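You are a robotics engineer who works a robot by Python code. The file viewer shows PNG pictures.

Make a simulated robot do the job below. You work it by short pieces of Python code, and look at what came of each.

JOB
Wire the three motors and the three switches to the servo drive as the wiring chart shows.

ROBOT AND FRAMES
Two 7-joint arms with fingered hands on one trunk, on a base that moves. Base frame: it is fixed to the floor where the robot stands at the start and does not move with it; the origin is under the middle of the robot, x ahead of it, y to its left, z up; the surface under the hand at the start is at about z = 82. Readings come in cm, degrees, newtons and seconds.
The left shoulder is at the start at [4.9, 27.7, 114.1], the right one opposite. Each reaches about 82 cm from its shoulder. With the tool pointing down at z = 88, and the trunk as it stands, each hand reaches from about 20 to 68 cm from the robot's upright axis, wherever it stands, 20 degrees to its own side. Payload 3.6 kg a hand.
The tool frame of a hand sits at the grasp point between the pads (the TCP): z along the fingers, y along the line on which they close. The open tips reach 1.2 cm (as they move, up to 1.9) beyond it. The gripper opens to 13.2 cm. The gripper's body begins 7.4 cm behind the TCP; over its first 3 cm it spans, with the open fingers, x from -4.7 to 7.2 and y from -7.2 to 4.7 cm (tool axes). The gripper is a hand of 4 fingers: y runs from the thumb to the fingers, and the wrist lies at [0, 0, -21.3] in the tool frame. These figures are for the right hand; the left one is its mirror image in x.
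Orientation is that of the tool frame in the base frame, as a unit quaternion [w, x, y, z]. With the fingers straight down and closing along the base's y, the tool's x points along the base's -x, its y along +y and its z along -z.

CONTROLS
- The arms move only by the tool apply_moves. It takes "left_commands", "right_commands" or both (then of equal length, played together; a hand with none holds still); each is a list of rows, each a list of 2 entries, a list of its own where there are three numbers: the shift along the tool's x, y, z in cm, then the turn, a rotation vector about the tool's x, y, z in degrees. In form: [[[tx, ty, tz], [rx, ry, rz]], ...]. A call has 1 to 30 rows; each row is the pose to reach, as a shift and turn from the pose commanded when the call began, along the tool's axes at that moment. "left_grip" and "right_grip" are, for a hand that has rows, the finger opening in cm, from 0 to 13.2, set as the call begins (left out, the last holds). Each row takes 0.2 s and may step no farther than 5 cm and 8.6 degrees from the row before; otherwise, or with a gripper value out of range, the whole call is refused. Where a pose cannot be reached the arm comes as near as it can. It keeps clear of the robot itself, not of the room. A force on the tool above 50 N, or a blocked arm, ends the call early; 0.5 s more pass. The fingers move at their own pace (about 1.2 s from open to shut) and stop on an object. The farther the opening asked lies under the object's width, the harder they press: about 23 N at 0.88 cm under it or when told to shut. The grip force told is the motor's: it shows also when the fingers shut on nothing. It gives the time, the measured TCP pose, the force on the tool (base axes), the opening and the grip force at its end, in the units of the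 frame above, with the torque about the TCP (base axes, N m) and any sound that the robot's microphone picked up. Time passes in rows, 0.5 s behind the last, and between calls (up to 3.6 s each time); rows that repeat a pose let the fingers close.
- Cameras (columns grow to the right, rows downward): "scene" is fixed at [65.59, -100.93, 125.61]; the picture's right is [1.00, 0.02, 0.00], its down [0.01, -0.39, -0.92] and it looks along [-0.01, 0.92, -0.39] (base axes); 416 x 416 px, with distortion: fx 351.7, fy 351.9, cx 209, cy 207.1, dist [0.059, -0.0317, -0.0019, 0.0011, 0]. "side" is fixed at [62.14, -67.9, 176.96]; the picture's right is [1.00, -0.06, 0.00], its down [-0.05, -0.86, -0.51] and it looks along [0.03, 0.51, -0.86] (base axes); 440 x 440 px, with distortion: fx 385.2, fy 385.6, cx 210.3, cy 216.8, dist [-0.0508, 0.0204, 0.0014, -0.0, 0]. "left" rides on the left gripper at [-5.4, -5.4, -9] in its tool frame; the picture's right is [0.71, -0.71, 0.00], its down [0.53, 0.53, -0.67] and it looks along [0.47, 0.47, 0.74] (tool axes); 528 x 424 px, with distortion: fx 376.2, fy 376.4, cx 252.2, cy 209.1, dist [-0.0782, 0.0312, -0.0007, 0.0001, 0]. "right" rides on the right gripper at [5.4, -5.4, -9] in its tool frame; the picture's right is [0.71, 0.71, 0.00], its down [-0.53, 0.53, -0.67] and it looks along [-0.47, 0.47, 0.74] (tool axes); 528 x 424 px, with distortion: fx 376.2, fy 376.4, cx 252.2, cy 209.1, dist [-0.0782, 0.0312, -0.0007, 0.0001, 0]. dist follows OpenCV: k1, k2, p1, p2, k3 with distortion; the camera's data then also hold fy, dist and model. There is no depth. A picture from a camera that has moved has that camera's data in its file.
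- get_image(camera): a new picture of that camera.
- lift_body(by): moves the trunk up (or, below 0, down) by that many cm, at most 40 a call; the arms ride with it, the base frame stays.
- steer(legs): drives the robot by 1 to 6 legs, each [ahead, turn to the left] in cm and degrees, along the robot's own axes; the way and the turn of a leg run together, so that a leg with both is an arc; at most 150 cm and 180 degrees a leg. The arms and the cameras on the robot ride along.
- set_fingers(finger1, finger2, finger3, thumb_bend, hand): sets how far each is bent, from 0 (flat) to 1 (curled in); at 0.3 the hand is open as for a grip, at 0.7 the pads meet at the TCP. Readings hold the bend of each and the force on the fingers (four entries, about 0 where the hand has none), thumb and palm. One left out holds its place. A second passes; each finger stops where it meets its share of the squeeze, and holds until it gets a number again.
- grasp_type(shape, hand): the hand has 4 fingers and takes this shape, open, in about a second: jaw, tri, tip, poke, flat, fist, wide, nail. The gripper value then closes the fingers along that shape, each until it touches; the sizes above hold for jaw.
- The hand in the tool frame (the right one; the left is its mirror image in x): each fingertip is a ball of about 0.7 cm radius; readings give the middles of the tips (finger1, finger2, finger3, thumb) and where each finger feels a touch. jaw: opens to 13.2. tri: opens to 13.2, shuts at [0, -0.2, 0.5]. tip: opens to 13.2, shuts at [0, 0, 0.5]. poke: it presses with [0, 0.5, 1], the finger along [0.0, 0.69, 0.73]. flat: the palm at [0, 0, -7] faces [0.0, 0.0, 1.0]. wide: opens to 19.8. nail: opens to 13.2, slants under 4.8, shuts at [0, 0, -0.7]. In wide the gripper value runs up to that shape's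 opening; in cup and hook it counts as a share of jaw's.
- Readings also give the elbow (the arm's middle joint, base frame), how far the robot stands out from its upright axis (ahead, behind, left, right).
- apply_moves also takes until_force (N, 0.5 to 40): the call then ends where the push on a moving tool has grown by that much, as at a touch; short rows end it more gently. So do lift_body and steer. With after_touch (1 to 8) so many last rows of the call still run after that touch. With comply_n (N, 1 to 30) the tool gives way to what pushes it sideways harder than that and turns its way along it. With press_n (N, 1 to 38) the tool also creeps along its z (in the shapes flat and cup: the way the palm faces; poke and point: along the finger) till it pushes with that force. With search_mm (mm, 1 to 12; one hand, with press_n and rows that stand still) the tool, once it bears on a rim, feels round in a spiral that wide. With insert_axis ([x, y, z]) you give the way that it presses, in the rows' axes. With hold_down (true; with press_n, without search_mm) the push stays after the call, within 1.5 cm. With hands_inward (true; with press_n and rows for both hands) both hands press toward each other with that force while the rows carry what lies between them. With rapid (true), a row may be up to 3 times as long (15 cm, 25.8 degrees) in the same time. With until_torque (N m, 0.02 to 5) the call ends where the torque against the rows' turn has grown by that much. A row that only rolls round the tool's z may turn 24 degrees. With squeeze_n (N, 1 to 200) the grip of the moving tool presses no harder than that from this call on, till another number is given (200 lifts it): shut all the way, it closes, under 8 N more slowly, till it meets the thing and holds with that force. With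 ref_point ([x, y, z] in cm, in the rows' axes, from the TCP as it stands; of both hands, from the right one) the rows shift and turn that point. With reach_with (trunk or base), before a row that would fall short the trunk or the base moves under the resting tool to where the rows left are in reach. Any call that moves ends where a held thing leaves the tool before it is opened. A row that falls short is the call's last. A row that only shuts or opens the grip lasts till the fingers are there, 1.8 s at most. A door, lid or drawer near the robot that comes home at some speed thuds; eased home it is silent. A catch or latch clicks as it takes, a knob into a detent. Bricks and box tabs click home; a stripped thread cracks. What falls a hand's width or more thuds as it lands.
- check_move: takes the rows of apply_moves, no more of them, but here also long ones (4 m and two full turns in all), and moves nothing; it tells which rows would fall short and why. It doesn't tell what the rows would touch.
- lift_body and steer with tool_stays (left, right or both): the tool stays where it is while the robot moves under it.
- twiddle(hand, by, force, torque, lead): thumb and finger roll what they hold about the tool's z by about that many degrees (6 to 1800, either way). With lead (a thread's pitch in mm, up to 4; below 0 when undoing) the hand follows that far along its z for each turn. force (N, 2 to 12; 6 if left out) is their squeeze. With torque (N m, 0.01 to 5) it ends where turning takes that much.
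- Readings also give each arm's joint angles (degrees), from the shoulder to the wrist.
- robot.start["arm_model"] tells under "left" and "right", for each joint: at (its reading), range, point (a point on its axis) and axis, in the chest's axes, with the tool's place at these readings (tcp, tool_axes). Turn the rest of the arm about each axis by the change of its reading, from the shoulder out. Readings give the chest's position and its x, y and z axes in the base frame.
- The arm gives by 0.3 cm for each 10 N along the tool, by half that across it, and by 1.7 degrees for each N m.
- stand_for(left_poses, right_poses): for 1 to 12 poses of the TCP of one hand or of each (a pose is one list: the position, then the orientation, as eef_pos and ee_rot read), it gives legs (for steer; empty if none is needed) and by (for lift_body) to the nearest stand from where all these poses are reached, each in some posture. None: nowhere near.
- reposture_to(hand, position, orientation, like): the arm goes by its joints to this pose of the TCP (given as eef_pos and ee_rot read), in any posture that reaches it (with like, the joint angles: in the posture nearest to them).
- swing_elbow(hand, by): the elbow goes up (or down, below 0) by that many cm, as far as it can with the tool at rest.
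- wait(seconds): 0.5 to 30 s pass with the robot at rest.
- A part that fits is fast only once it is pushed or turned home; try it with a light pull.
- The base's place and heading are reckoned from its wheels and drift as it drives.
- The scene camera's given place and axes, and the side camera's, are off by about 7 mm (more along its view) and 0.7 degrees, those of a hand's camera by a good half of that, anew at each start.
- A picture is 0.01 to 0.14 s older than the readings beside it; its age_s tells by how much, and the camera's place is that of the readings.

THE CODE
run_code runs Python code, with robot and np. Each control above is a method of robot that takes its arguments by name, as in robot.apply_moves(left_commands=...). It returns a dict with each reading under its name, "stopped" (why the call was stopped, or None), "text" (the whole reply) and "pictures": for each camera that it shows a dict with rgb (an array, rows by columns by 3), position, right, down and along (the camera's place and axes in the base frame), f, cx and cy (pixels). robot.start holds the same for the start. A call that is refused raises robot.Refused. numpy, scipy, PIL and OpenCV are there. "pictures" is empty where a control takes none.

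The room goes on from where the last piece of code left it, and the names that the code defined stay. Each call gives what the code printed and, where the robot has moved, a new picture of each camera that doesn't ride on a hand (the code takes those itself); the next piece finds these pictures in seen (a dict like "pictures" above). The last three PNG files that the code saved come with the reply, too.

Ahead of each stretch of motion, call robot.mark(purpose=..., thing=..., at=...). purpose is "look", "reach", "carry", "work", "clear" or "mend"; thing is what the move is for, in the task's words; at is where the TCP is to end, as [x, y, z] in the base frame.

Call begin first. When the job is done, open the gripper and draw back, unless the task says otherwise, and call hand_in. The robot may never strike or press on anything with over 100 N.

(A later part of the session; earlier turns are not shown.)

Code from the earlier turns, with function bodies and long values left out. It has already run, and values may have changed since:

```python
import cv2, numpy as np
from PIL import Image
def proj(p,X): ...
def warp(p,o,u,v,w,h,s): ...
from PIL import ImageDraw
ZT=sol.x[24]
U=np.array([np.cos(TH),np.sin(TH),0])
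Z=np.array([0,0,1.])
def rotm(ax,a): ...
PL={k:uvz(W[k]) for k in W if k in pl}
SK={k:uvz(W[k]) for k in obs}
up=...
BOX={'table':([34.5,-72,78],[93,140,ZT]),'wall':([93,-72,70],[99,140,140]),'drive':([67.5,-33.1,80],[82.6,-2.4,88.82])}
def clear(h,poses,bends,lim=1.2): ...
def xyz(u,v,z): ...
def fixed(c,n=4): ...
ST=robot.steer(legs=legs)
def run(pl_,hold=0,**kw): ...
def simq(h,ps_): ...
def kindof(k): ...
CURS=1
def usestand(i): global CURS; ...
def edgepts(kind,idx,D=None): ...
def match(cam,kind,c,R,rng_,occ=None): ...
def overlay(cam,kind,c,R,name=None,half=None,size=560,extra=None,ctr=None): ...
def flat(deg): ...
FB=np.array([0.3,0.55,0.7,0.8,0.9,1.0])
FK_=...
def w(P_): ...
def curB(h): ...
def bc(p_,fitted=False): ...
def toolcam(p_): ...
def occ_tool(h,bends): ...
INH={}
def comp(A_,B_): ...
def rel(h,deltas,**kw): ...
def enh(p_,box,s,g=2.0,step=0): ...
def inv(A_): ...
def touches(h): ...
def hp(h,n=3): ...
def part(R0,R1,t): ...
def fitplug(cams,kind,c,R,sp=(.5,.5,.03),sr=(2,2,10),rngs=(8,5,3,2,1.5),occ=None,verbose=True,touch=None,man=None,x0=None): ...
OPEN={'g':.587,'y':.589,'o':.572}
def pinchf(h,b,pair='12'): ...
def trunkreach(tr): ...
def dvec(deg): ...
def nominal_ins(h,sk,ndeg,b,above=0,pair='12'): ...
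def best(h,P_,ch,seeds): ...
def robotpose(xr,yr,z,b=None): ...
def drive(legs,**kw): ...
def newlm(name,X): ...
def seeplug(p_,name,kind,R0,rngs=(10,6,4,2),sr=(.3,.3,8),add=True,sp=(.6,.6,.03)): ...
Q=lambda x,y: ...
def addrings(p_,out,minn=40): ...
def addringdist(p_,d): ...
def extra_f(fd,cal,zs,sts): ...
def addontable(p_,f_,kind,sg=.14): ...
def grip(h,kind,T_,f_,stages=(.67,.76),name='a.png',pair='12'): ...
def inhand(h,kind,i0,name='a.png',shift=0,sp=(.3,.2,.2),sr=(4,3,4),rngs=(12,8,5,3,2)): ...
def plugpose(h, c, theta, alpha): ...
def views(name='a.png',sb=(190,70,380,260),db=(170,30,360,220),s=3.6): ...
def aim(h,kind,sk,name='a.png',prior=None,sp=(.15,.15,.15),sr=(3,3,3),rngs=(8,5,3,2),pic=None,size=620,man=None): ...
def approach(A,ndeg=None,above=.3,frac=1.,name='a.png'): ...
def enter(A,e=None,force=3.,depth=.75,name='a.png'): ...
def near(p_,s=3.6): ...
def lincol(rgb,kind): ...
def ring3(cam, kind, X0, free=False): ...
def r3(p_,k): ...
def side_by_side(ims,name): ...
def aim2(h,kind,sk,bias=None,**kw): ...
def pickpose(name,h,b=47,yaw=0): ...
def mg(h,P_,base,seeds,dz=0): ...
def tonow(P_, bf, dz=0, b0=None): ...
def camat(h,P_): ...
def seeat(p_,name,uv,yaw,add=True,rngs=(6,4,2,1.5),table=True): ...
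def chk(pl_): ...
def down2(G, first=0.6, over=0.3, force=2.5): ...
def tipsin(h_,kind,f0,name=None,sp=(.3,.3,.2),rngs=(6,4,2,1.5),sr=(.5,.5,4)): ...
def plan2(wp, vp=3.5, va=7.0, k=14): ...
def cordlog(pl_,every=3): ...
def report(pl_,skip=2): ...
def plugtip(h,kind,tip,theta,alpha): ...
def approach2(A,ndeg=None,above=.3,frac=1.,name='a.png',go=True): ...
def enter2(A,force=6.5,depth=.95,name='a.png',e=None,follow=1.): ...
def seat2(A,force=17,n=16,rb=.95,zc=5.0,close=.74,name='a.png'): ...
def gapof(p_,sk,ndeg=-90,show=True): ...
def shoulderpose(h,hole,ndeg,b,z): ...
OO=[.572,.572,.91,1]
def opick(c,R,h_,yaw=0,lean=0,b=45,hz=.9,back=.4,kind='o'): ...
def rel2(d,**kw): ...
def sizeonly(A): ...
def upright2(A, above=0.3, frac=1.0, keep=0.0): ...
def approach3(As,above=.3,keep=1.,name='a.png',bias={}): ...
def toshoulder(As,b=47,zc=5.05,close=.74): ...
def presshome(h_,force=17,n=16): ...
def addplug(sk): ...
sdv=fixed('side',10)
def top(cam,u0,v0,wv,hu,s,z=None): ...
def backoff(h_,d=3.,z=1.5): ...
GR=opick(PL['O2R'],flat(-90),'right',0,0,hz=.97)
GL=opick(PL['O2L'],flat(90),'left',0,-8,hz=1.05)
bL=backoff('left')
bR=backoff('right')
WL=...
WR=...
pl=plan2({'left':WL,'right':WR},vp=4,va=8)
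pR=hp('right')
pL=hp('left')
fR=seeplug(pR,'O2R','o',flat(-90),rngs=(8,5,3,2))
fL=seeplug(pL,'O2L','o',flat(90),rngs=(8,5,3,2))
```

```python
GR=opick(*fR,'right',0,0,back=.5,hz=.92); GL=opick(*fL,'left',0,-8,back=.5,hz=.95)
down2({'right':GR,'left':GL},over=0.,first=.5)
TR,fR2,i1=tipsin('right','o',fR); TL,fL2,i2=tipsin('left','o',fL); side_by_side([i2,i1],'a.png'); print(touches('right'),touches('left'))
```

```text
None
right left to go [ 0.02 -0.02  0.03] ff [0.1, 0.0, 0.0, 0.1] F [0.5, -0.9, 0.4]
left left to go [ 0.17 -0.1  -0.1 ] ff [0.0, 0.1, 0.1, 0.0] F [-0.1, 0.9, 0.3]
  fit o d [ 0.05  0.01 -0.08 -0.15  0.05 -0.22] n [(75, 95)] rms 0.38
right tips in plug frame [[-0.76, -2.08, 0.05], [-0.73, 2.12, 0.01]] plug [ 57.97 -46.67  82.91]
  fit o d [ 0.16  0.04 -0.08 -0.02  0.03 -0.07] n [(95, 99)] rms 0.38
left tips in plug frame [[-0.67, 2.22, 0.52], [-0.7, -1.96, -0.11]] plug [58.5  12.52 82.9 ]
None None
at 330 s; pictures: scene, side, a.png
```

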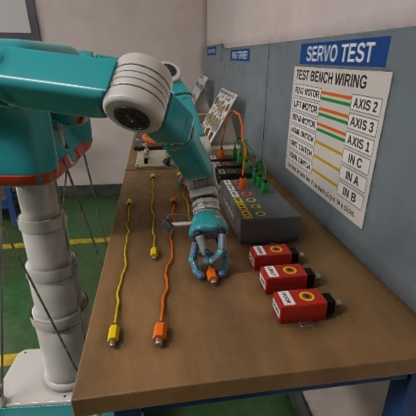

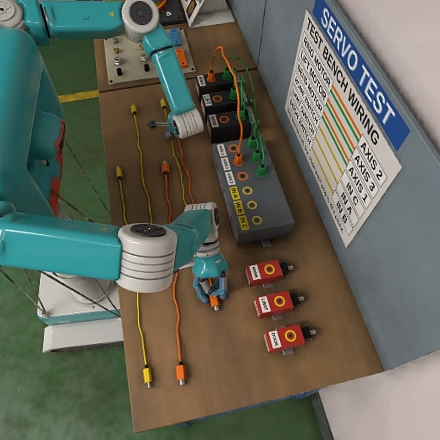

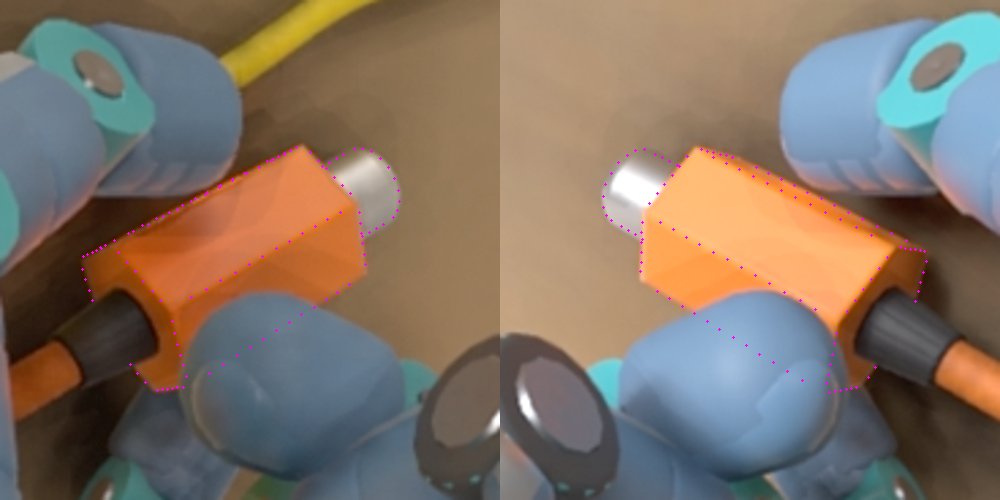

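```python
def grip2(h_,kind,T_,f_,stages):
    for b in stages:
        pinchf(h_,b); tp=np.array(ST[h_+'_fingertips'])[:2]; print(' ',h_,b,tp.tolist(),ST[h_+'_finger forces'][:4])
        if abs(np.abs(tp[0,:2]).max()-np.abs(tp[1,:2]).max())>.8: print('  lopsided'); break
    i0=comp(inv(T_),f_); inhand(h_,kind,i0,None,shift=.1,sp=(.3,.25,.25),sr=(12,3,4))
    return inhand(h_,kind,INH[h_],None,sp=(.15,.15,.15),sr=(8,3,3),rngs=(4,3,2,1.5))
i1=grip2('right','o',TR,fR2,(.66,.765)); i2=grip2('left','o',TL,fL2,(.66,.765)); side_by_side([i2,i1],'a.png')
for h_ in INH: print(h_,INH[h_][0].round(2),INH[h_][1][:,0].round(3))
```

```text
right 0.66 [[1.96, 0.03, 0.79], [-0.04, 2.18, 0.84]] [6.8, 6.3, 0.0, 0.0]
  right 0.765 [[1.94, 0.03, 0.74], [0.1, 2.29, 0.97]] [8.1, 8.1, 0.0, 0.0]
  fit o d [  0.16   0.1    0.08 -11.75  -0.1    2.74] n [(47, 90)] rms 0.50
  touch in plug frame [[-0.27, -1.04, 0.1], [-0.25, 1.03, 0.15]]
  fit o d [ 0.01  0.01 -0.01 -0.23 -0.04 -0.28] n [(44, 91)] rms 0.29
  touch in plug frame [[-0.28, -1.05, 0.1], [-0.27, 1.02, 0.16]]
  left 0.66 [[-1.93, -0.06, 0.66], [0.06, 1.79, 0.67]] [7.1, 7.0, 0.0, 0.1]
  left 0.765 [[-1.98, 0.03, 0.85], [0.06, 1.8, 0.77]] [7.9, 8.1, 0.0, 0.0]
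  fit o d [-0.15  0.15  0.01 -8.07 -2.67 -1.83] n [(40, 75)] rms 0.63
  touch in plug frame [[0.22, 0.82, 0.41], [0.32, -0.91, -0.09]]
  fit o d [ 0.01 -0.01  0.    3.09  1.75 -0.28] n [(40, 71)] rms 0.50
  touch in plug frame [[0.19, 0.85, 0.37], [0.31, -0.91, -0.04]]
left [-1.24  1.25  1.08] [ 0.531 -0.485  0.694]
right [0.88 1.06 1.16] [-0.527 -0.471  0.708]
at 334 s; pictures: scene, side, a.png
```

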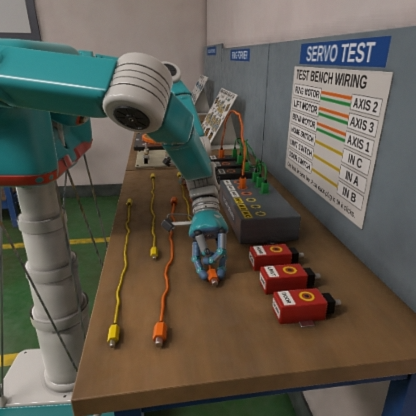

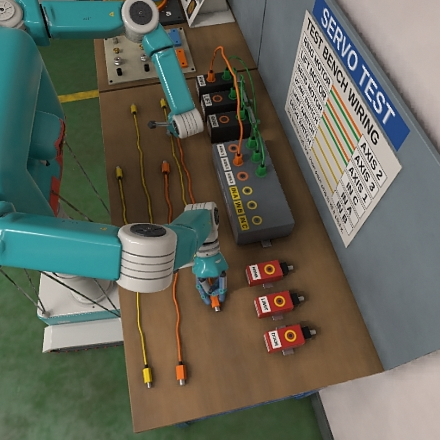

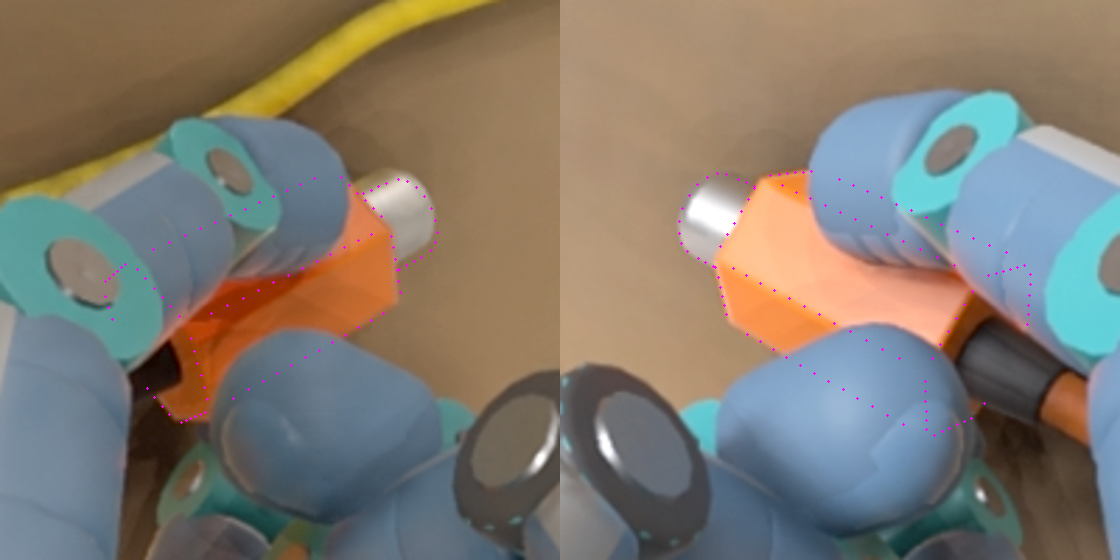

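```python
def fitscore(cam,kind,P_,occ):
    idx,rs,al=match(cam,kind,*P_,2.5,occ)
    if not rs: return 0
    X,_=edgepts(kind,[idx[e[0]] for e in rs]); uv=proj(cam,X@P_[1].T+P_[0]); e=((uv-np.array([e[1] for e in rs]))*np.array([e[2] for e in rs])).sum(1)
    return float((np.exp(-e**2/2/.6**2)*np.array([e_[3] for e_ in rs])).sum())
def fitround(h_,kind,i0,p_=None,rolls=(-24,-12,0,12,24),pitches=(0,),sp=(.2,.2,.2),sr=(8,4,4)):
    p_=p_ or hp(h_); t_=toolcam(p_); occ=occ_tool(h_,ST[h_+'_bend']); tc=[x for x in (touches(h_) or []) if x]; out=[]
    ax=np.array([1 if h_=='right' else -1,-1,0])/2**.5; ax=ax*np.sign(ax@i0[1][:,1]+1e-9)
    for pt in pitches:
        for r_ in rolls:
            R=rotm(ax,np.radians(pt))@i0[1]@rotm(np.array([1.,0,0]),np.radians(r_))
            i_=fitplug([t_],kind,i0[0],R,sp=sp,sr=sr,rngs=(9,6,4,2.5,1.5),occ=occ,touch=tc if len(tc)==2 else None,verbose=False); out.append((fitscore(t_,kind,i_,occ),i_,r_,pt))
    out.sort(key=lambda x:-x[0]); print('  ',h_,'scores',[(round(o[0]),o[2],o[3]) for o in out[:5]])
    i_=out[0][1]; t2=dict(t_); t2['rgb']=np.clip((t_['rgb']/255.)**.7*255*1.15,0,255).astype(np.uint8)
    if len(tc)==2: print('   touch in plug frame',((np.array(tc)-i_[0])@i_[1]).round(2).tolist(),'axis',i_[1][:,0].round(3),'c',i_[0].round(2))
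    return i_,overlay(t2,kind,*i_,size=560,half=100),p_
INH['left'],i2,_=fitround('left','o',INH['left']); i2.save('a.png')
KIND={'left':'o','right':'o'}
def planframe(h_):
    c,R=INH[h_]
    if KIND[h_]=='g': return c,R
    a=R[:,0]; s_=np.array([1 if h_=='right' else -1,-1,0])/2**.5; n=np.cross(s_,a); n/=np.linalg.norm(n); n*=np.sign(-n[2]); return c,np.c_[a,np.cross(n,a),n]
def plugpose(h,c,theta,alpha):
    t=np.radians(theta); d=dvec(alpha); a=np.cos(t)*d-np.sin(t)*Z; n=np.sin(t)*d+np.cos(t)*Z; c0,R0=planframe(h)
    R=np.c_[a,np.cross(n,a),n]@R0.T
    return np.array(c,float)-R@c0,R
def overpose(h_,sk,ndeg,above,theta=90,off=(0,0,0)): return plugtip(h_,KIND[h_],SK[sk]+[0,0,above]+np.array(off),theta,ndeg)
```

```text
left scores [(30, 12, 0), (30, 0, 0), (27, -24, 0), (25, -12, 0), (21, 24, 0)]
   touch in plug frame [[0.22, 0.86, 0.31], [0.28, -0.93, 0.08]] axis [ 0.498 -0.498  0.71 ] c [-1.25  1.25  1.1 ]
at 334 s; pictures: a.png
```

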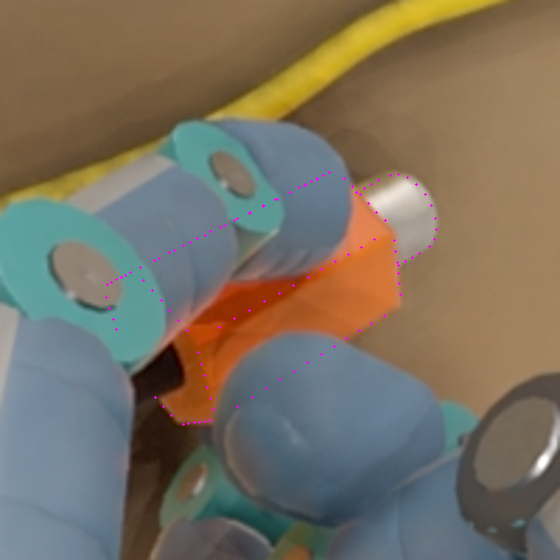

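```python
def onflats(h_,i0):
    tc=np.array([x for x in touches(h_) if x]); ax=(tc[0]-tc[1]); q=ax@i0[1]; an=np.degrees(np.arctan2(q[2],q[1])); r_=(an%60)-30
    return i0[0],i0[1]@rotm(np.array([1.,0,0]),np.radians(r_))
i0=onflats('left',INH['left']); res_=[]
p_=hp('left',6)
for dz in (-.25,-.1,.05,.2):
    i_,im,_=fitround('left','o',(i0[0]+dz*planframe('left')[1][:,2],i0[1]),p_=p_,rolls=(-5,5),sr=(3,3,3)); res_.append((fitscore(toolcam(p_),'o',i_,occ_tool('left',ST['left_bend'])),i_,im))
res_.sort(key=lambda x:-x[0]); t2=enh(p_,(110,90,290,270),560/180,g=1.6)
side_by_side([res_[0][2],t2],'a.png')
```

```text
left scores [(20, -5, 0), (19, 5, 0)]
   touch in plug frame [[0.22, 0.59, 0.73], [0.28, -0.88, -0.31]] axis [ 0.509 -0.513  0.691] c [-1.28  1.29  1.15]
   left scores [(23, 5, 0), (22, -5, 0)]
   touch in plug frame [[0.26, 0.77, 0.49], [0.33, -0.9, -0.19]] axis [ 0.529 -0.524  0.668] c [-1.26  1.27  1.07]
   left scores [(21, -5, 0), (21, 5, 0)]
   touch in plug frame [[0.27, 0.72, 0.57], [0.27, -0.79, -0.42]] axis [ 0.455 -0.508  0.731] c [-1.18  1.23  1.  ]
   left scores [(20, -5, 0), (19, 5, 0)]
   touch in plug frame [[0.29, 0.74, 0.53], [0.29, -0.77, -0.45]] axis [ 0.448 -0.5    0.741] c [-1.17  1.21  0.96]
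at 334 s; pictures: a.png
```

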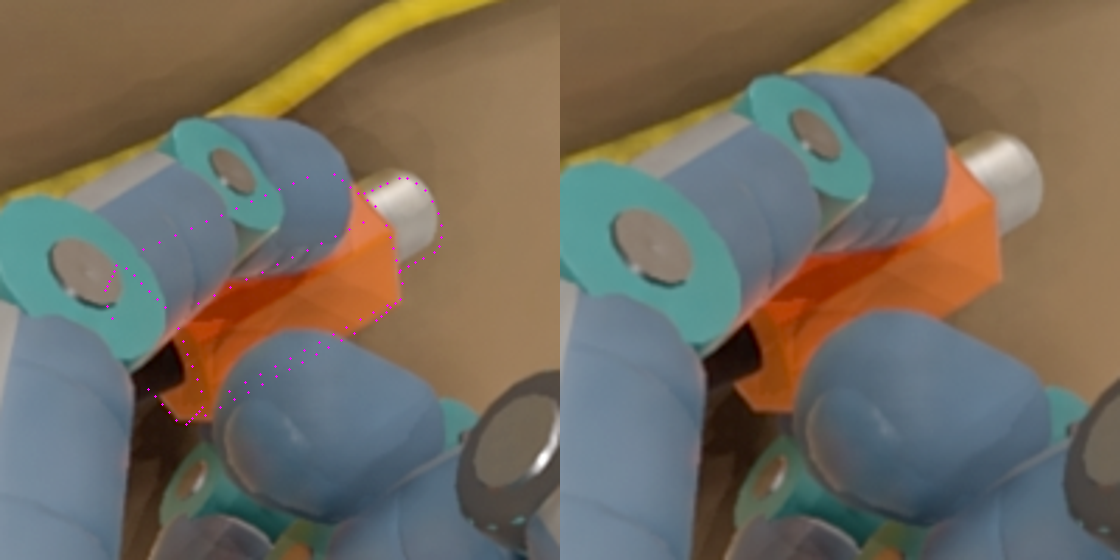

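```python
print(ST['left_mean force'],ST['left_contact_force'],ST['right_mean force'],ST['left_finger forces'],touches('left'),ST['left_fingertips'][:2])
T_=curB('left'); tc=np.array([x for x in touches('left') if x]); tp=np.array(ST['left_fingertips'])[:2]
print('contact normals (bench)',((tc-tp)@T_[1].T).round(2),'touch z over table',((tc@T_[1].T+T_[0])[:,2]-ZT).round(2))
T_=curB('right'); tc=np.array([x for x in touches('right') if x]); tp=np.array(ST['right_fingertips'])[:2]
print('contact normals (bench)',((tc-tp)@T_[1].T).round(2),'touch z over table',((tc@T_[1].T+T_[0])[:,2]-ZT).round(2))
t_=toolcam(p_); V=lambda k,sg:np.array([sg*1.5,1.09*np.cos(np.radians(60*k)),1.09*np.sin(np.radians(60*k))])
cs=lambda x,y:(110+(x-560)*180/560-.5,90+y*180/560-.5)
print([(k,proj(t_,INH['left'][0]+INH['left'][1]@V(k,1))[0].round(1).tolist()) for k in range(6)],cs(998,200),cs(1001,279))
print([(k,proj(t_,INH['left'][0]+INH['left'][1]@V(k,-1))[0].round(1).tolist()) for k in range(6)],cs(752,410),cs(732,372))
enh(p_,(150,120,270,235),8,g=1.6,step=10).save('a.png')
```

```text
[0.27, -0.72, 0.37] [-0.4, -0.7, 0.4] [0.24, 0.83, 1.86] [7.9, 8.1, 0.0, 0.0, 0.0, 0.1] [[-1.68, 0.42, 1.12], [-0.37, 1.66, 1.16], None, None] [[-1.98, 0.03, 0.85], [0.06, 1.8, 0.77]]
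contact normals (bench) [[ 0.45  0.14 -0.3 ]
 [-0.46  0.14 -0.36]] touch z over table [1.18 0.94]
contact normals (bench) [[ 0.33  0.    0.05]
 [-0.38 -0.02 -0.13]] touch z over table [1.34 1.07]
[(0, [228.6, 131.1]), (1, [249.0, 152.4]), (2, [252.0, 179.3]), (3, [235.9, 183.4]), (4, [217.8, 163.7]), (5, [213.6, 138.4])] (250.28571428571428, 153.78571428571428) (251.25, 179.17857142857144)
[(0, [156.9, 167.1]), (1, [178.5, 192.2]), (2, [185.6, 220.5]), (3, [172.4, 222.2]), (4, [153.4, 199.5]), (5, [145.4, 172.8])] (171.21428571428572, 221.28571428571428) (164.78571428571428, 209.07142857142856)
at 334 s; pictures: a.png
```

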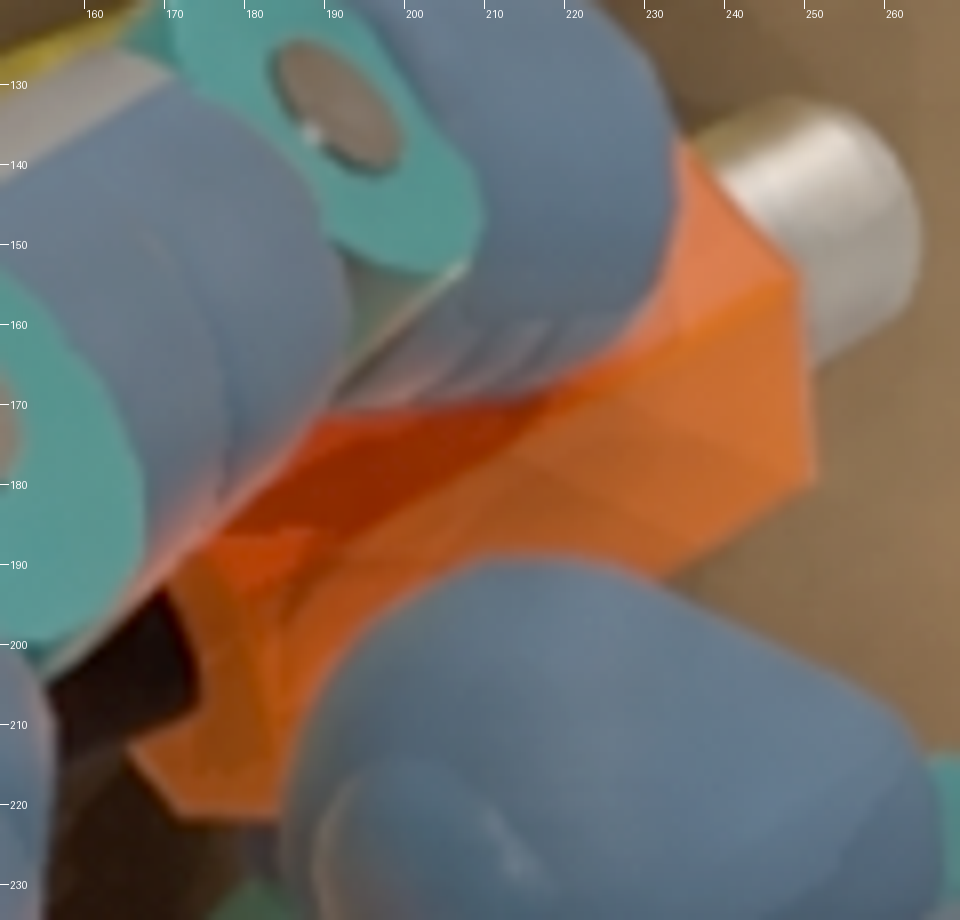

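```python
for b in (.567,.58,.59,.6,.605,.61,.62,.63,.65): print(b,round(np.interp(b,FB,FK_[:,4]),2),round(np.interp(b,FB,FK_[:,5]),2),end=' | ')
print(); print(ST['left_bend'],ST['right_bend'])
```

```text
0.567 3.12 0.61 | 0.58 2.9 0.6 | 0.59 2.74 0.59 | 0.6 2.57 0.58 | 0.605 2.49 0.58 | 0.61 2.41 0.57 | 0.62 2.24 0.56 | 0.63 2.08 0.56 | 0.65 1.75 0.54 | 
[0.62, 0.62, 0.92, 1.0] [0.61, 0.59, 0.91, 1.0]
at 334 s; pictures: none, as the robot has not moved
```

```python
def normals(h_):
    T_=curB(h_); tc=touches(h_) or []; tp=np.array(ST[h_+'_fingertips'])
    out=[((np.array(tc[i])-tp[i])@T_[1].T).round(2).tolist() for i in range(2) if i<len(tc) and tc[i]]
    print('  ',h_,'normals',out,'width',round(np.linalg.norm(np.array(tc[0])-tc[1]),2) if len(out)==2 else None,'ff',ST[h_+'_finger forces'][:2],'F',ST.get(h_+'_mean force'))
robot.mark(purpose='mend',thing='pinch on the left plug of the second orange lead',at=list(map(float,xyz(*(curB('left')[0]-[0,0,.35])))))
fL3=comp(curB('left'),INH['left'])
pinchf('left',.61); print(ST['left_fingertips'][:2],ST['left_finger forces'][:2])
rel('left',[[0,-.04*i,-.1*i] for i in range(1,5)],until_force=2.5); print(ST['stopped'],ST['left_finger forces'][:2]); normals('left')
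TL,fL4,i2=tipsin('left','o',fL2,sr=(6,1,4),name='a.png')
```

```text
Traceback (most recent call last):
  File "code172", line 6, in <module>
    robot.mark(purpose='mend',thing='pinch on the left plug of the second orange lead',at=list(map(float,xyz(*(curB('left')[0]-[0,0,.35])))))
                                                                                                               ~~~~^^^^^^^^
  File "code26", line 8, in curB
    def curB(h): return b_(cur(h))
                        ~~^^^^^^^^
  File "code24", line 8, in b_
    def b_(P_): return uvz(P_[0]),MB().T@P_[1]
                       ~~~^^^^^^^
  File "code15", line 6, in uvz
    def uvz(X): X=np.array(X)-ORG; return np.stack([X@U,X@V,X@Z],-1)
                                                        ~^~
ValueError: matmul: Input operand 1 does not have enough dimensions (has 0, gufunc core with signature (n?,k),(k,m?)->(n?,m?) requires 1)
at 334 s; pictures: none, as the robot has not moved
```

```python
usestand(CURS); print(U,V,curB('left')[0])
robot.mark(purpose='mend',thing='pinch on the left plug of the second orange lead',at=list(map(float,xyz(*(curB('left')[0]-[0,0,.35])))))
pinchf('left',.61); print(ST['left_fingertips'][:2],ST['left_finger forces'][:2])
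rel('left',[[0,-.04*i,-.1*i] for i in range(1,5)],until_force=2.5); print(ST['stopped'],ST['left_finger forces'][:2]); normals('left')
TL,fL4,i2=tipsin('left','o',fL2,sr=(6,1,4),name='a.png')
```

```text
[0.9846743  0.17440334 0.        ] [-0.17440334  0.9846743   0.        ] [58.63762646 12.92721363 84.93329923]
[[-1.82, -0.06, 0.78], [0.03, 2.2, 0.78]] [2.7, 1.7]
stopped in row 4 (left hand): the force on the tool changed by as much as was asked; the commanded pose now lies on the row's line, as far along as the tool got [4.2, 3.5]
   left normals [[0.33, -0.04, -0.27], [-0.37, -0.01, -0.21]] width 2.01 ff [4.2, 3.5] F None
  fit o d [-0.1   0.13 -0.   -1.8  -0.07  0.48] n [(45, 60)] rms 0.40
left tips in plug frame [[0.1, 1.18, 0.6], [0.05, -1.49, 0.2]] plug [58.38 12.42 82.9 ]
at 336 s; pictures: scene, side, a.png
```

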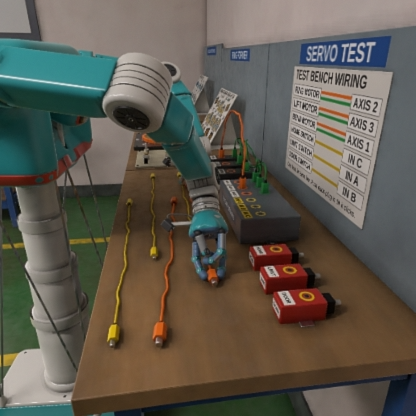

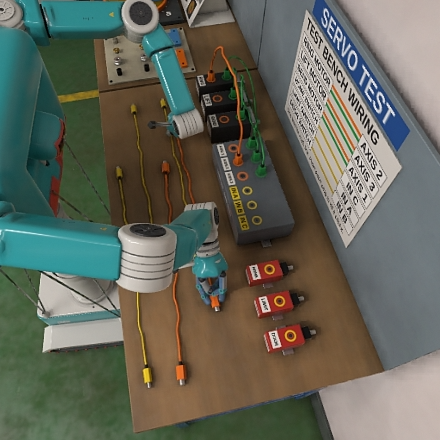

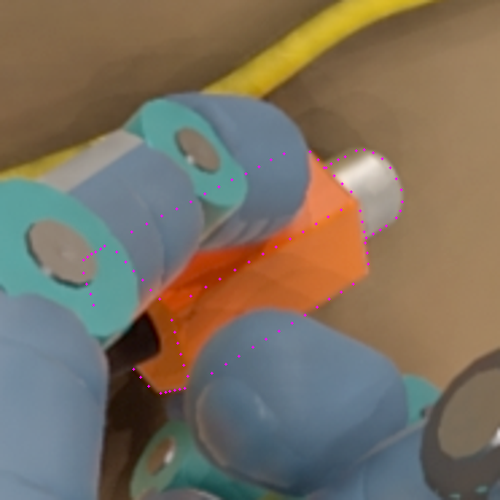

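```python
pinchf('left',.592); print(ST['left_fingertips'][:2],ST['left_finger forces'][:2])
TL,fL4,i2=tipsin('left','o',fL4,sr=(6,1,4))
tp=np.array(ST['left_fingertips'])[:2]@TL[1].T+TL[0]; q=(tp-fL4[0])@fL4[1]; dz=-.02-q[:,2].mean(); dy=-q[:,1].mean(); print(dz,dy)
dl=fL4[1]@[-.1,dy,dz]; n=max(2,int(abs(dz)/.1)+1)
rel('left',[dl*i/n for i in range(1,n+1)],until_force=3); print(ST['stopped'],ST['left_finger forces'][:2]); normals('left')
TL,fL4,i2=tipsin('left','o',fL4,sr=(6,1,4),name='a.png')
```

```text
[[-2.29, -0.02, 0.87], [0.02, 2.14, 0.74]] [1.1, 1.2]
  fit o d [-0.12  0.02 -0.02  0.    0.03 -0.28] n [(17, 66)] rms 0.29
left tips in plug frame [[0.13, 1.39, 0.5], [0.1, -1.75, 0.12]] plug [58.35 12.3  82.88]
-0.3268229548877181 0.17706325907298048
stopped in row 4 (left hand): the held thing left the tool; the commanded pose is now the measured one [0.3, 0.2]
   left normals [] width None ff [0.3, 0.2] F None
  fit o d [-0.05  0.09  0.11 -5.63 -0.02 -1.32] n [(44, 76)] rms 0.45
left tips in plug frame [[0.06, 1.64, 0.23], [0.3, -1.46, -0.31]] plug [58.26 12.25 82.99]
at 339 s; pictures: scene, side, a.png
```

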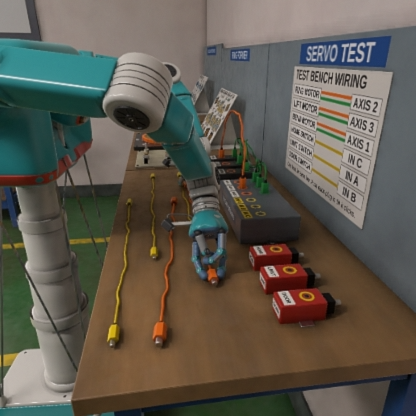

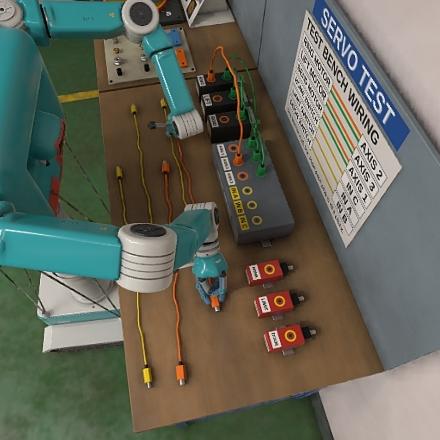

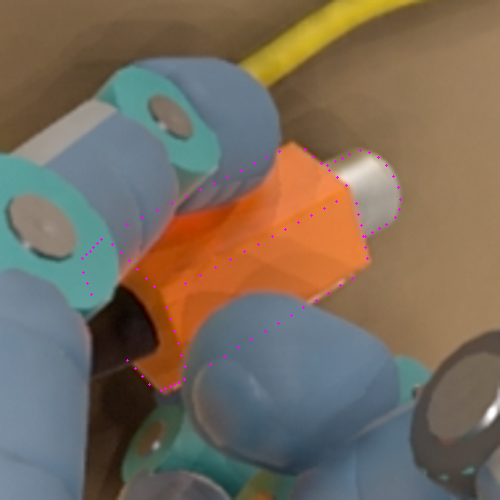

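```python
pinchf('left',.67); print(ST['left_fingertips'][:2]); normals('left')
pinchf('left',.77); print(ST['left_fingertips'][:2]); normals('left'); normals('right')
i0=onflats('left',comp(inv(TL),fL4))
INH['left'],i2,_=fitround('left','o',i0,rolls=(-10,0,10),sr=(6,3,3)); i2.save('a.png')
```

```text
[[-1.57, 0.06, 0.66], [0.03, 2.27, 0.9]]
   left normals [[0.36, 0.01, -0.19], [-0.41, -0.05, 0.2]] width 1.9 ff [7.9, 8.0] F [0.11, -0.17, 0.12]
[[-1.49, 0.03, 0.62], [-0.02, 2.26, 1.02]]
   left normals [[0.37, -0.07, -0.18], [-0.22, -0.01, 0.03]] width 2.08 ff [8.9, 11.5] F [-0.28, -0.3, 1.6]
   right normals [[0.43, -0.04, -0.09], [-0.41, -0.01, -0.11]] width 2.13 ff [8.5, 8.4] F [0.04, 0.45, 1.95]
   left scores [(24, 10, 0), (23, 0, 0), (22, -10, 0)]
   touch in plug frame [[0.07, 0.88, 0.48], [0.1, -1.01, -0.39]] axis [ 0.552 -0.485  0.678] c [-0.86  1.29  0.82]
at 341 s; pictures: scene, side, a.png
```

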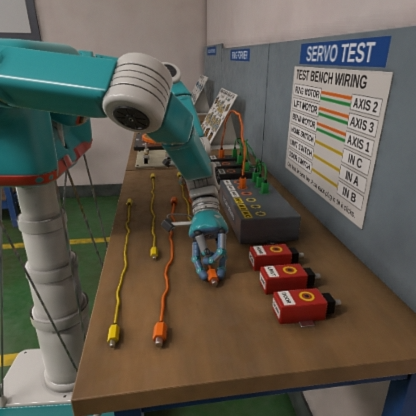

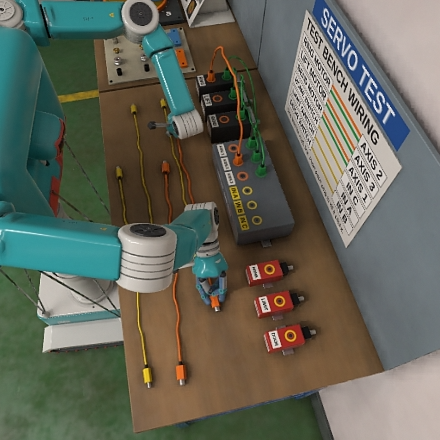

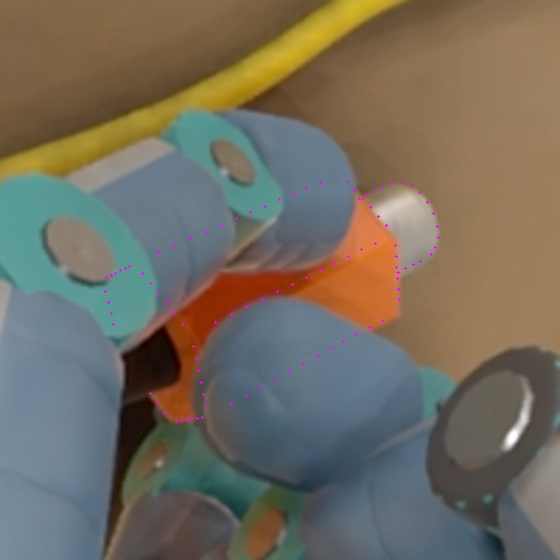

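```python
def carrywp(skL,skR,ndL=140,ndR=-140,above=1.2,span=(58,53,47,None),zs=(4.5,12,17,14.5),pre=None):
    cL=comp(curB('left'),INH['left']); cR=comp(curB('right'),INH['right']); az=lambda P_:np.degrees(np.arctan2(P_[1][1,0],P_[1][0,0]))
    aL,aR=az(cL),az(cR); sL,sR=SK[skL],SK[skR]; m0=(cL[0]+cR[0])/2; m1=(sL+sR)/2; d0=cL[0]-cR[0]; d0[2]=0; L0=np.linalg.norm(d0); d0/=L0; L1=sL[1]-sR[1]; zt=max(sL[2],sR[2])
    WL_=[];WR_=[]
    for fu,fv,Lk,z,th,fa in [(0,.02,L0-1.2,ZT+5.5,3,0),(.1,.25,L0-5.5,ZT+13,30,.4),(.55,.7,max(L1+3,min(43.5,L1+14)),zt+11,62,.95),(.92,.97,L1+.8,zt+8.6,84,1.03)]:
        m=np.array([m0[0]+(m1[0]-m0[0])*fu,m0[1]+(m1[1]-m0[1])*fv,z]); d=d0*(1-fu)+np.array([0,1,0])*fu; d/=np.linalg.norm(d)
        WL_.append(plugpose('left',m+d*Lk/2+[0,0,(sL[2]-zt)*fu*.8],th,aL+(ndL-aL)*fa)); WR_.append(plugpose('right',m-d*Lk/2+[0,0,(sR[2]-zt)*fu*.8],th,aR+(ndR-aR)*fa))
    for W_,h_,sk,nd in ((WL_,'left',skL,ndL),(WR_,'right',skR,ndR)): W_+=[overpose(h_,sk,nd,above+2),overpose(h_,sk,nd,above)]
    return WL_,WR_
WL,WR=carrywp('LIFTo','A3o')
pl=plan2({'left':WL,'right':WR}); report(pl,2); cordlog(pl); ok=chk(pl)
```

```text
left rows 21 end q [ 54.  76. -75.  99.  86. -18.  45.] err 0.00 margin 19 elbow min z 119 end [ 39.  43. 119.]
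   clear {}
right rows 21 end q [ 71.  33. -79.  84.  56. -36.  78.] err 0.00 margin 25 elbow min z 114 end [ 44. -49. 114.]
   clear {}
   [59. 12. 84.] [ 58. -47.  84.] dist 54.2 angles [4. 3.] need 54.2
   [59. 12. 91.] [ 58. -44.  91.] dist 51.9 angles [12. 10.] need 51.9
   [60. 14. 94.] [ 59. -41.  94.] dist 50.5 angles [29. 29.] need 50.6
   [62. 15. 97.] [ 61. -36.  97.] dist 48.1 angles [46. 46.] need 48.6
   [65. 17. 99.] [ 64. -31.  99.] dist 45.0 angles [63. 63.] need 46.2
   [ 69.  17. 100.] [ 68. -23. 100.] dist 38.4 angles [77. 77.] need 40.6
   [73. 17. 96.] [ 73. -16.  96.] dist 32.1 angles [88. 88.] need 35.3
   [73. 17. 93.] [ 73. -15.  93.] dist 31.9 angles [90. 90.] need 35.4
every row is in reach
at 341 s; pictures: scene, side
```

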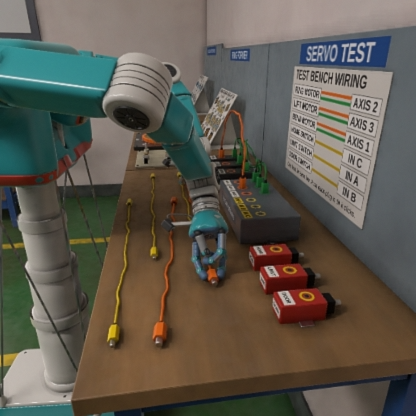

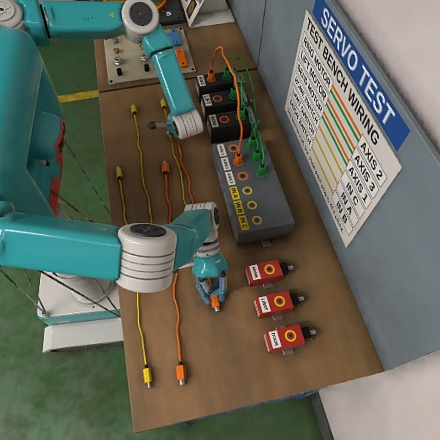

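```python
def aim3(h_,sk,name=None,rolls=(-20,-10,0,10,20),pitches=(0,-7)):
    kind=KIND[h_]; i_,_,p_=fitround(h_,kind,INH[h_],rolls=rolls,pitches=pitches,sp=(.2,.25,.2),sr=(6,4,4))
    return aim2(h_,kind,sk,pic=p_,prior=i_,sp=(.1,.1,.1),sr=(4,3,3),rngs=(3,2,1.5),name=name)
robot.mark(purpose='carry',thing='second orange lead to LIFT motor and AXIS 3',at=list(map(float,xyz(*WR[-1][0]))))
run(pl,hold=1); print(ST['stopped'],ST['left_contact_force'],ST['right_contact_force']); normals('left'); normals('right')
AL=aim3('left','LIFTo'); AR=aim3('right','A3o')
side_by_side([AL['im'],AR['im']],'a.png')
views('b.png',sb=(170,70,330,230),db=(170,40,330,240),s=3.4)
```

```text
None [0.3, -0.4, -0.6] [-0.5, 0.3, 0.1]
   left normals [[0.43, 0.18, -0.05], [-0.43, -0.21, -0.08]] width 1.82 ff [7.7, 7.6] F None
   right normals [[0.49, 0.06, -0.21], [0.07, 0.54, -0.15]] width 1.87 ff [5.9, 5.6] F None
   left scores [(32, 20, -7), (30, 10, 0), (28, -10, -7), (27, 0, -7), (25, 10, -7)]
   touch in plug frame [[0.19, 0.84, 0.36], [0.02, -0.89, -0.17]] axis [ 0.585 -0.544  0.602] c [-0.83  1.3   0.84]
  fit o d [ 0.   -0.01  0.01 -0.45  0.48 -0.13] n [(42, 78)] rms 0.34
  ring LIFTo [-0.06  0.14  0.  ] n 61 r 1.260 rms 0.013
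  tip-hole [-0.08  0.12  0.94] by ring size [-0.16  0.11  1.02] axis [-0.079  0.047 -0.996] n [-0.815  0.573  0.092] ray [ 0.76  0.04 -0.65]
  touch in plug frame [[0.18, 0.84, 0.37], [0.02, -0.88, -0.19]]
  ring3 [-0.02  0.14 -0.03] n 69 rms 0.004
  corrected tip-hole [-0.11  0.11  0.97]
   right scores [(20, 20, -7), (17, -20, -7), (17, 10, -7), (17, 0, -7), (16, 0, 0)]
   touch in plug frame [[-0.07, -0.91, 0.07], [-0.03, 0.91, -0.36]] axis [-0.682 -0.587  0.437] c [0.9  0.95 1.24]
  fit o d [-0.   -0.01 -0.04 -1.   -3.   -0.2 ] n [(47, 100)] rms 0.53
  ring A3o [-0.02  0.31  0.  ] n 54 r 1.277 rms 0.016
  tip-hole [-0.81 -0.73  1.16] by ring size [-0.76 -0.73  1.11] axis [-0.279 -0.254 -0.926] n [-0.832 -0.418  0.365] ray [ 0.75  0.   -0.67]
  touch in plug frame [[-0.06, -0.9, 0.1], [-0.04, 0.92, -0.3]]
  ring3 [-0.13  0.31  0.09] n 66 rms 0.006
  corrected tip-hole [-0.54 -0.73  0.92]
at 347 s; pictures: scene, side, a.png, b.png
```

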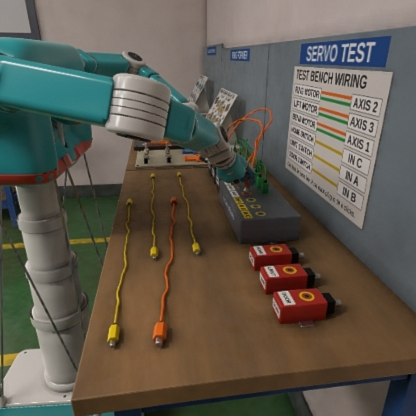

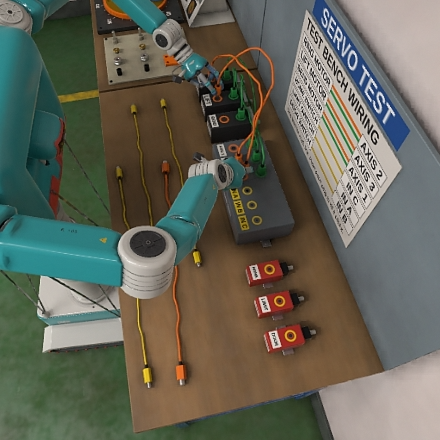

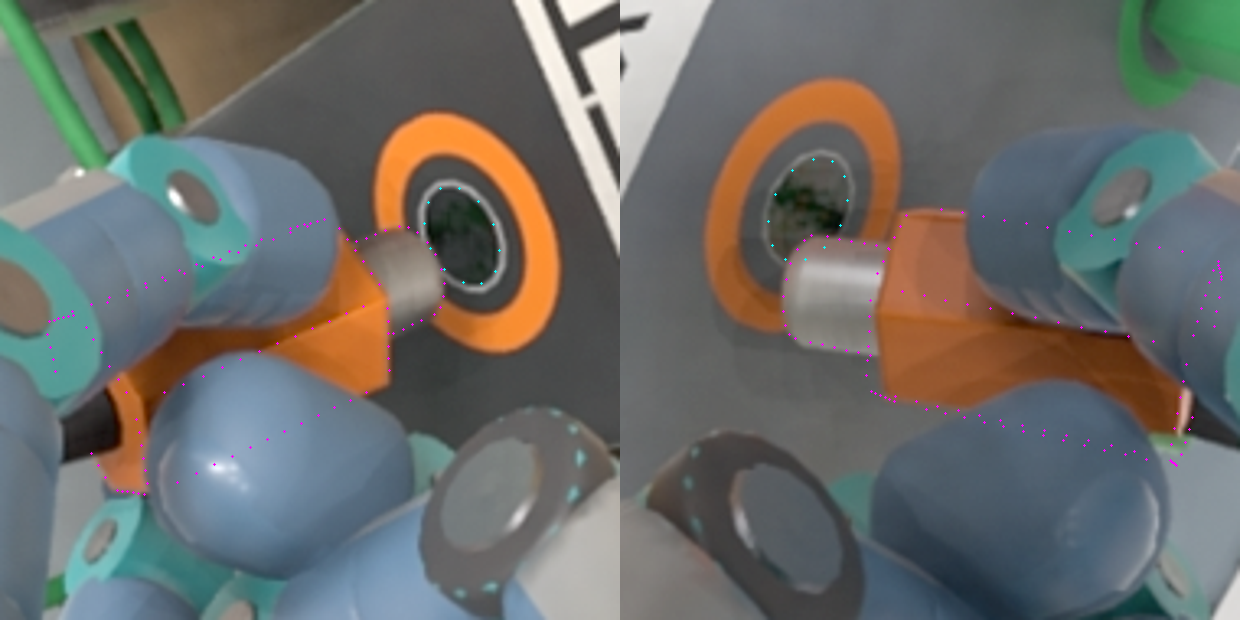

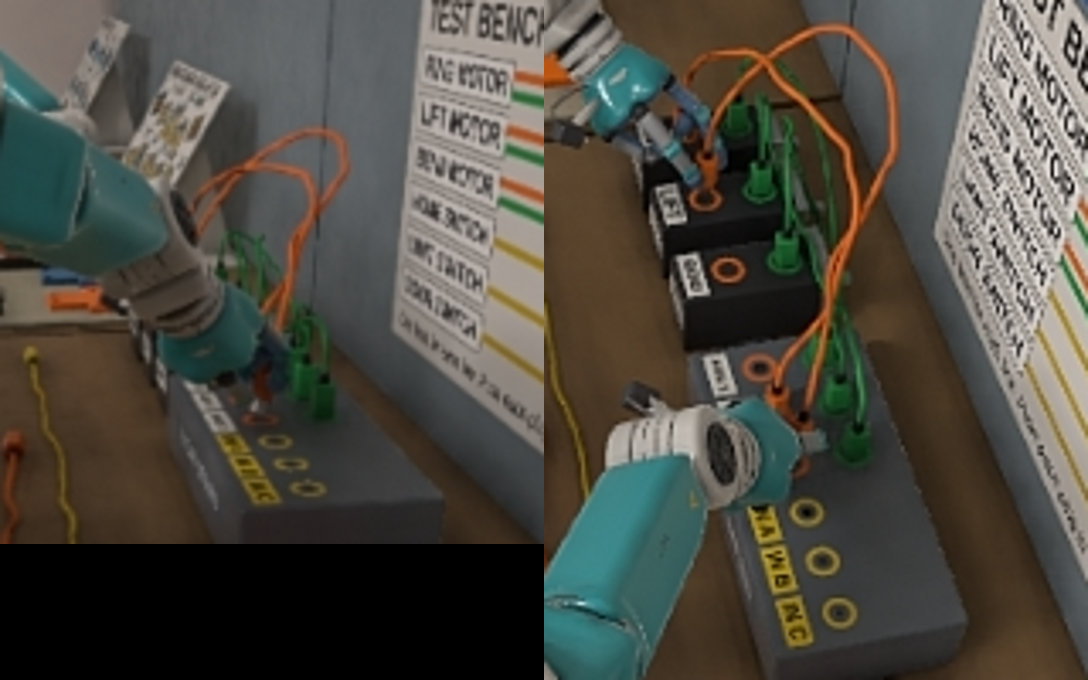

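```python
pinchf('right',.81); print(ST['right_fingertips'][:2]); normals('right')
AL=aim2('left','o','LIFTo',prior=AL['i'],sp=(.08,.08,.08),sr=(3,2,2),rngs=(3,2,1.5),name=None)
AL,=approach3([AL])
```

```text
[[1.69, 0.06, 0.95], [-0.06, 1.87, 0.92]]
   right normals [[0.52, 0.1, -0.33], [0.16, 0.45, -0.15]] width 2.01 ff [9.4, 9.1] F [-0.25, 0.02, -0.16]
  fit o d [ 0.01 -0.   -0.    0.2   0.54  0.  ] n [(39, 78)] rms 0.36
  ring LIFTo [-0.05  0.13  0.  ] n 61 r 1.261 rms 0.013
  tip-hole [-0.06  0.09  0.94] by ring size [-0.13  0.08  1.01] axis [-0.071  0.042 -0.997] n [-0.813  0.576  0.082] ray [ 0.76  0.05 -0.65]
  touch in plug frame [[0.18, 0.87, 0.38], [0.01, -0.92, -0.15]]
  ring3 [-0.01  0.13 -0.03] n 69 rms 0.005
  corrected tip-hole [-0.09  0.08  0.97]
   left clear {} tool z [ 0.58 -0.52 -0.63]
   None [[-0.5, -0.7, 0.0]]
  fit o d [ 0.01 -0.01 -0.   -0.74  1.02 -1.42] n [(46, 79)] rms 0.40
  ring LIFTo [-0.13  0.1   0.  ] n 63 r 1.259 rms 0.074
  tip-hole [-0.06  0.01  0.37] by ring size [-0.16  0.    0.45] axis [ 0.011  0.018 -1.   ] n [-0.824  0.567  0.002] ray [ 0.81  0.04 -0.58]
  touch in plug frame [[0.14, 0.79, 0.43], [0.05, -0.87, -0.17]]
  ring3 [-0.14  0.1   0.01] n 65 rms 0.009
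  corrected tip-hole [-0.05  0.01  0.37]
at 349 s; pictures: scene, side, a.png
```

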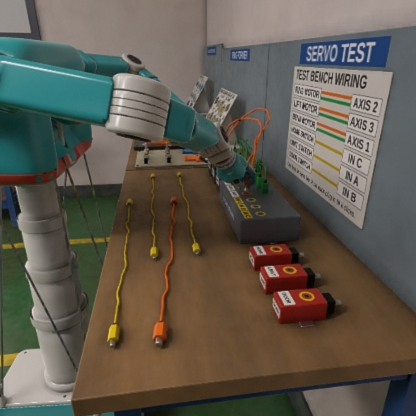

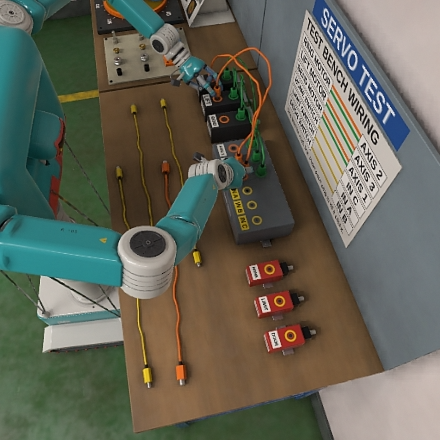

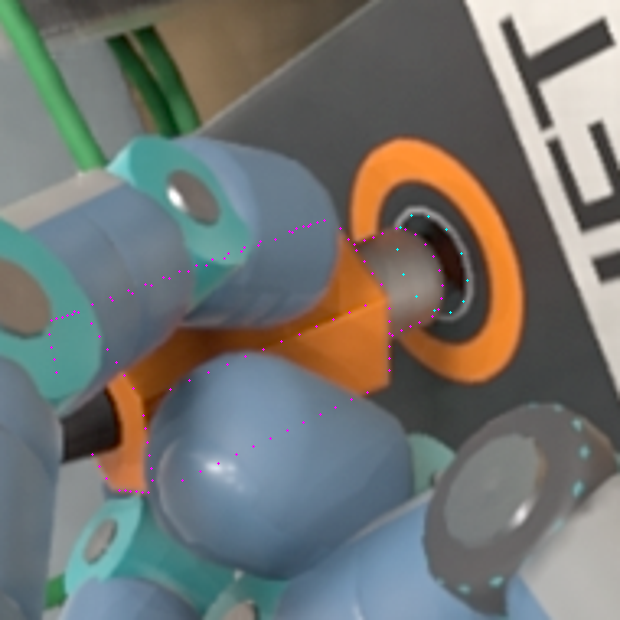

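```python
AL=enter2(AL,force=5.5,name=None)
INH['right']=AR['i']
AR=aim3('right','A3o',rolls=(-20,-10,0,10),pitches=(0,-6))
side_by_side([AL['im'],AR['im']],'a.png')
for keep in (0,5,10,15,20):
    g_=upright2(AR,-.65,keep=keep); print(keep,g_[1][:,2].round(2),clear('right',[w(g_)],ST['right_bend'],1.2))
```

```text
stop  of 14 F [0.2, -1.1, 4.7] ff [8.1, 6.5] went -0.93 gap was 0.37 []
  fit o d [-0.09 -0.01  0.08  1.87  1.77  0.71] n [(32, 72)] rms 0.53
  ring LIFTo [-0.05  0.21  0.  ] n 40 r 1.264 rms 0.015
  tip-hole [-0.07 -0.01 -0.45] by ring size [-0.13 -0.02 -0.42] axis [ 0.037 -0.014 -0.999] n [-0.803  0.594 -0.038] ray [ 0.85  0.03 -0.53]
  touch in plug frame [[0.3, 0.91, 0.26], [0.15, -0.86, -0.2]]
  ring3 [-0.16  0.21  0.08] n 47 rms 0.008
  corrected tip-hole [ 0.05 -0.01 -0.53]
   right scores [(36, -20, 0), (34, -20, -6), (30, 0, 0), (29, -10, -6), (29, 10, -6)]
   touch in plug frame [[-0.17, -0.92, 0.16], [-0.1, 0.91, 0.25]] axis [-0.737 -0.599  0.313] c [0.89 1.03 1.64]
  fit o d [ 0.02  0.02 -0.06 -0.46 -1.19  0.36] n [(60, 115)] rms 0.49
  ring A3o [-0.03  0.32  0.  ] n 55 r 1.277 rms 0.012
  tip-hole [-0.66 -0.87  1.02] by ring size [-0.6  -0.87  0.97] axis [-0.314 -0.355 -0.88 ] n [-0.621 -0.624  0.473] ray [ 0.75  0.   -0.66]
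  touch in plug frame [[-0.19, -0.93, 0.21], [-0.11, 0.9, 0.32]]
  ring3 [-0.13  0.32  0.09] n 65 rms 0.004
  corrected tip-hole [-0.39 -0.87  0.79]
0 [ 0.69  0.66 -0.29] {('f3', 'drive'): -0.48, ('th', 'drive'): 0.36, ('palm', 'drive'): 0.48}
5 [ 0.67  0.64 -0.37] {('f3', 'drive'): 0.01, ('th', 'drive'): 0.82}
10 [ 0.64  0.62 -0.45] {('f3', 'drive'): 0.5}
15 [ 0.62  0.58 -0.53] {('f3', 'drive'): 0.97}
20 [ 0.58  0.55 -0.6 ] {}
at 352 s; pictures: scene, side, a.png
```

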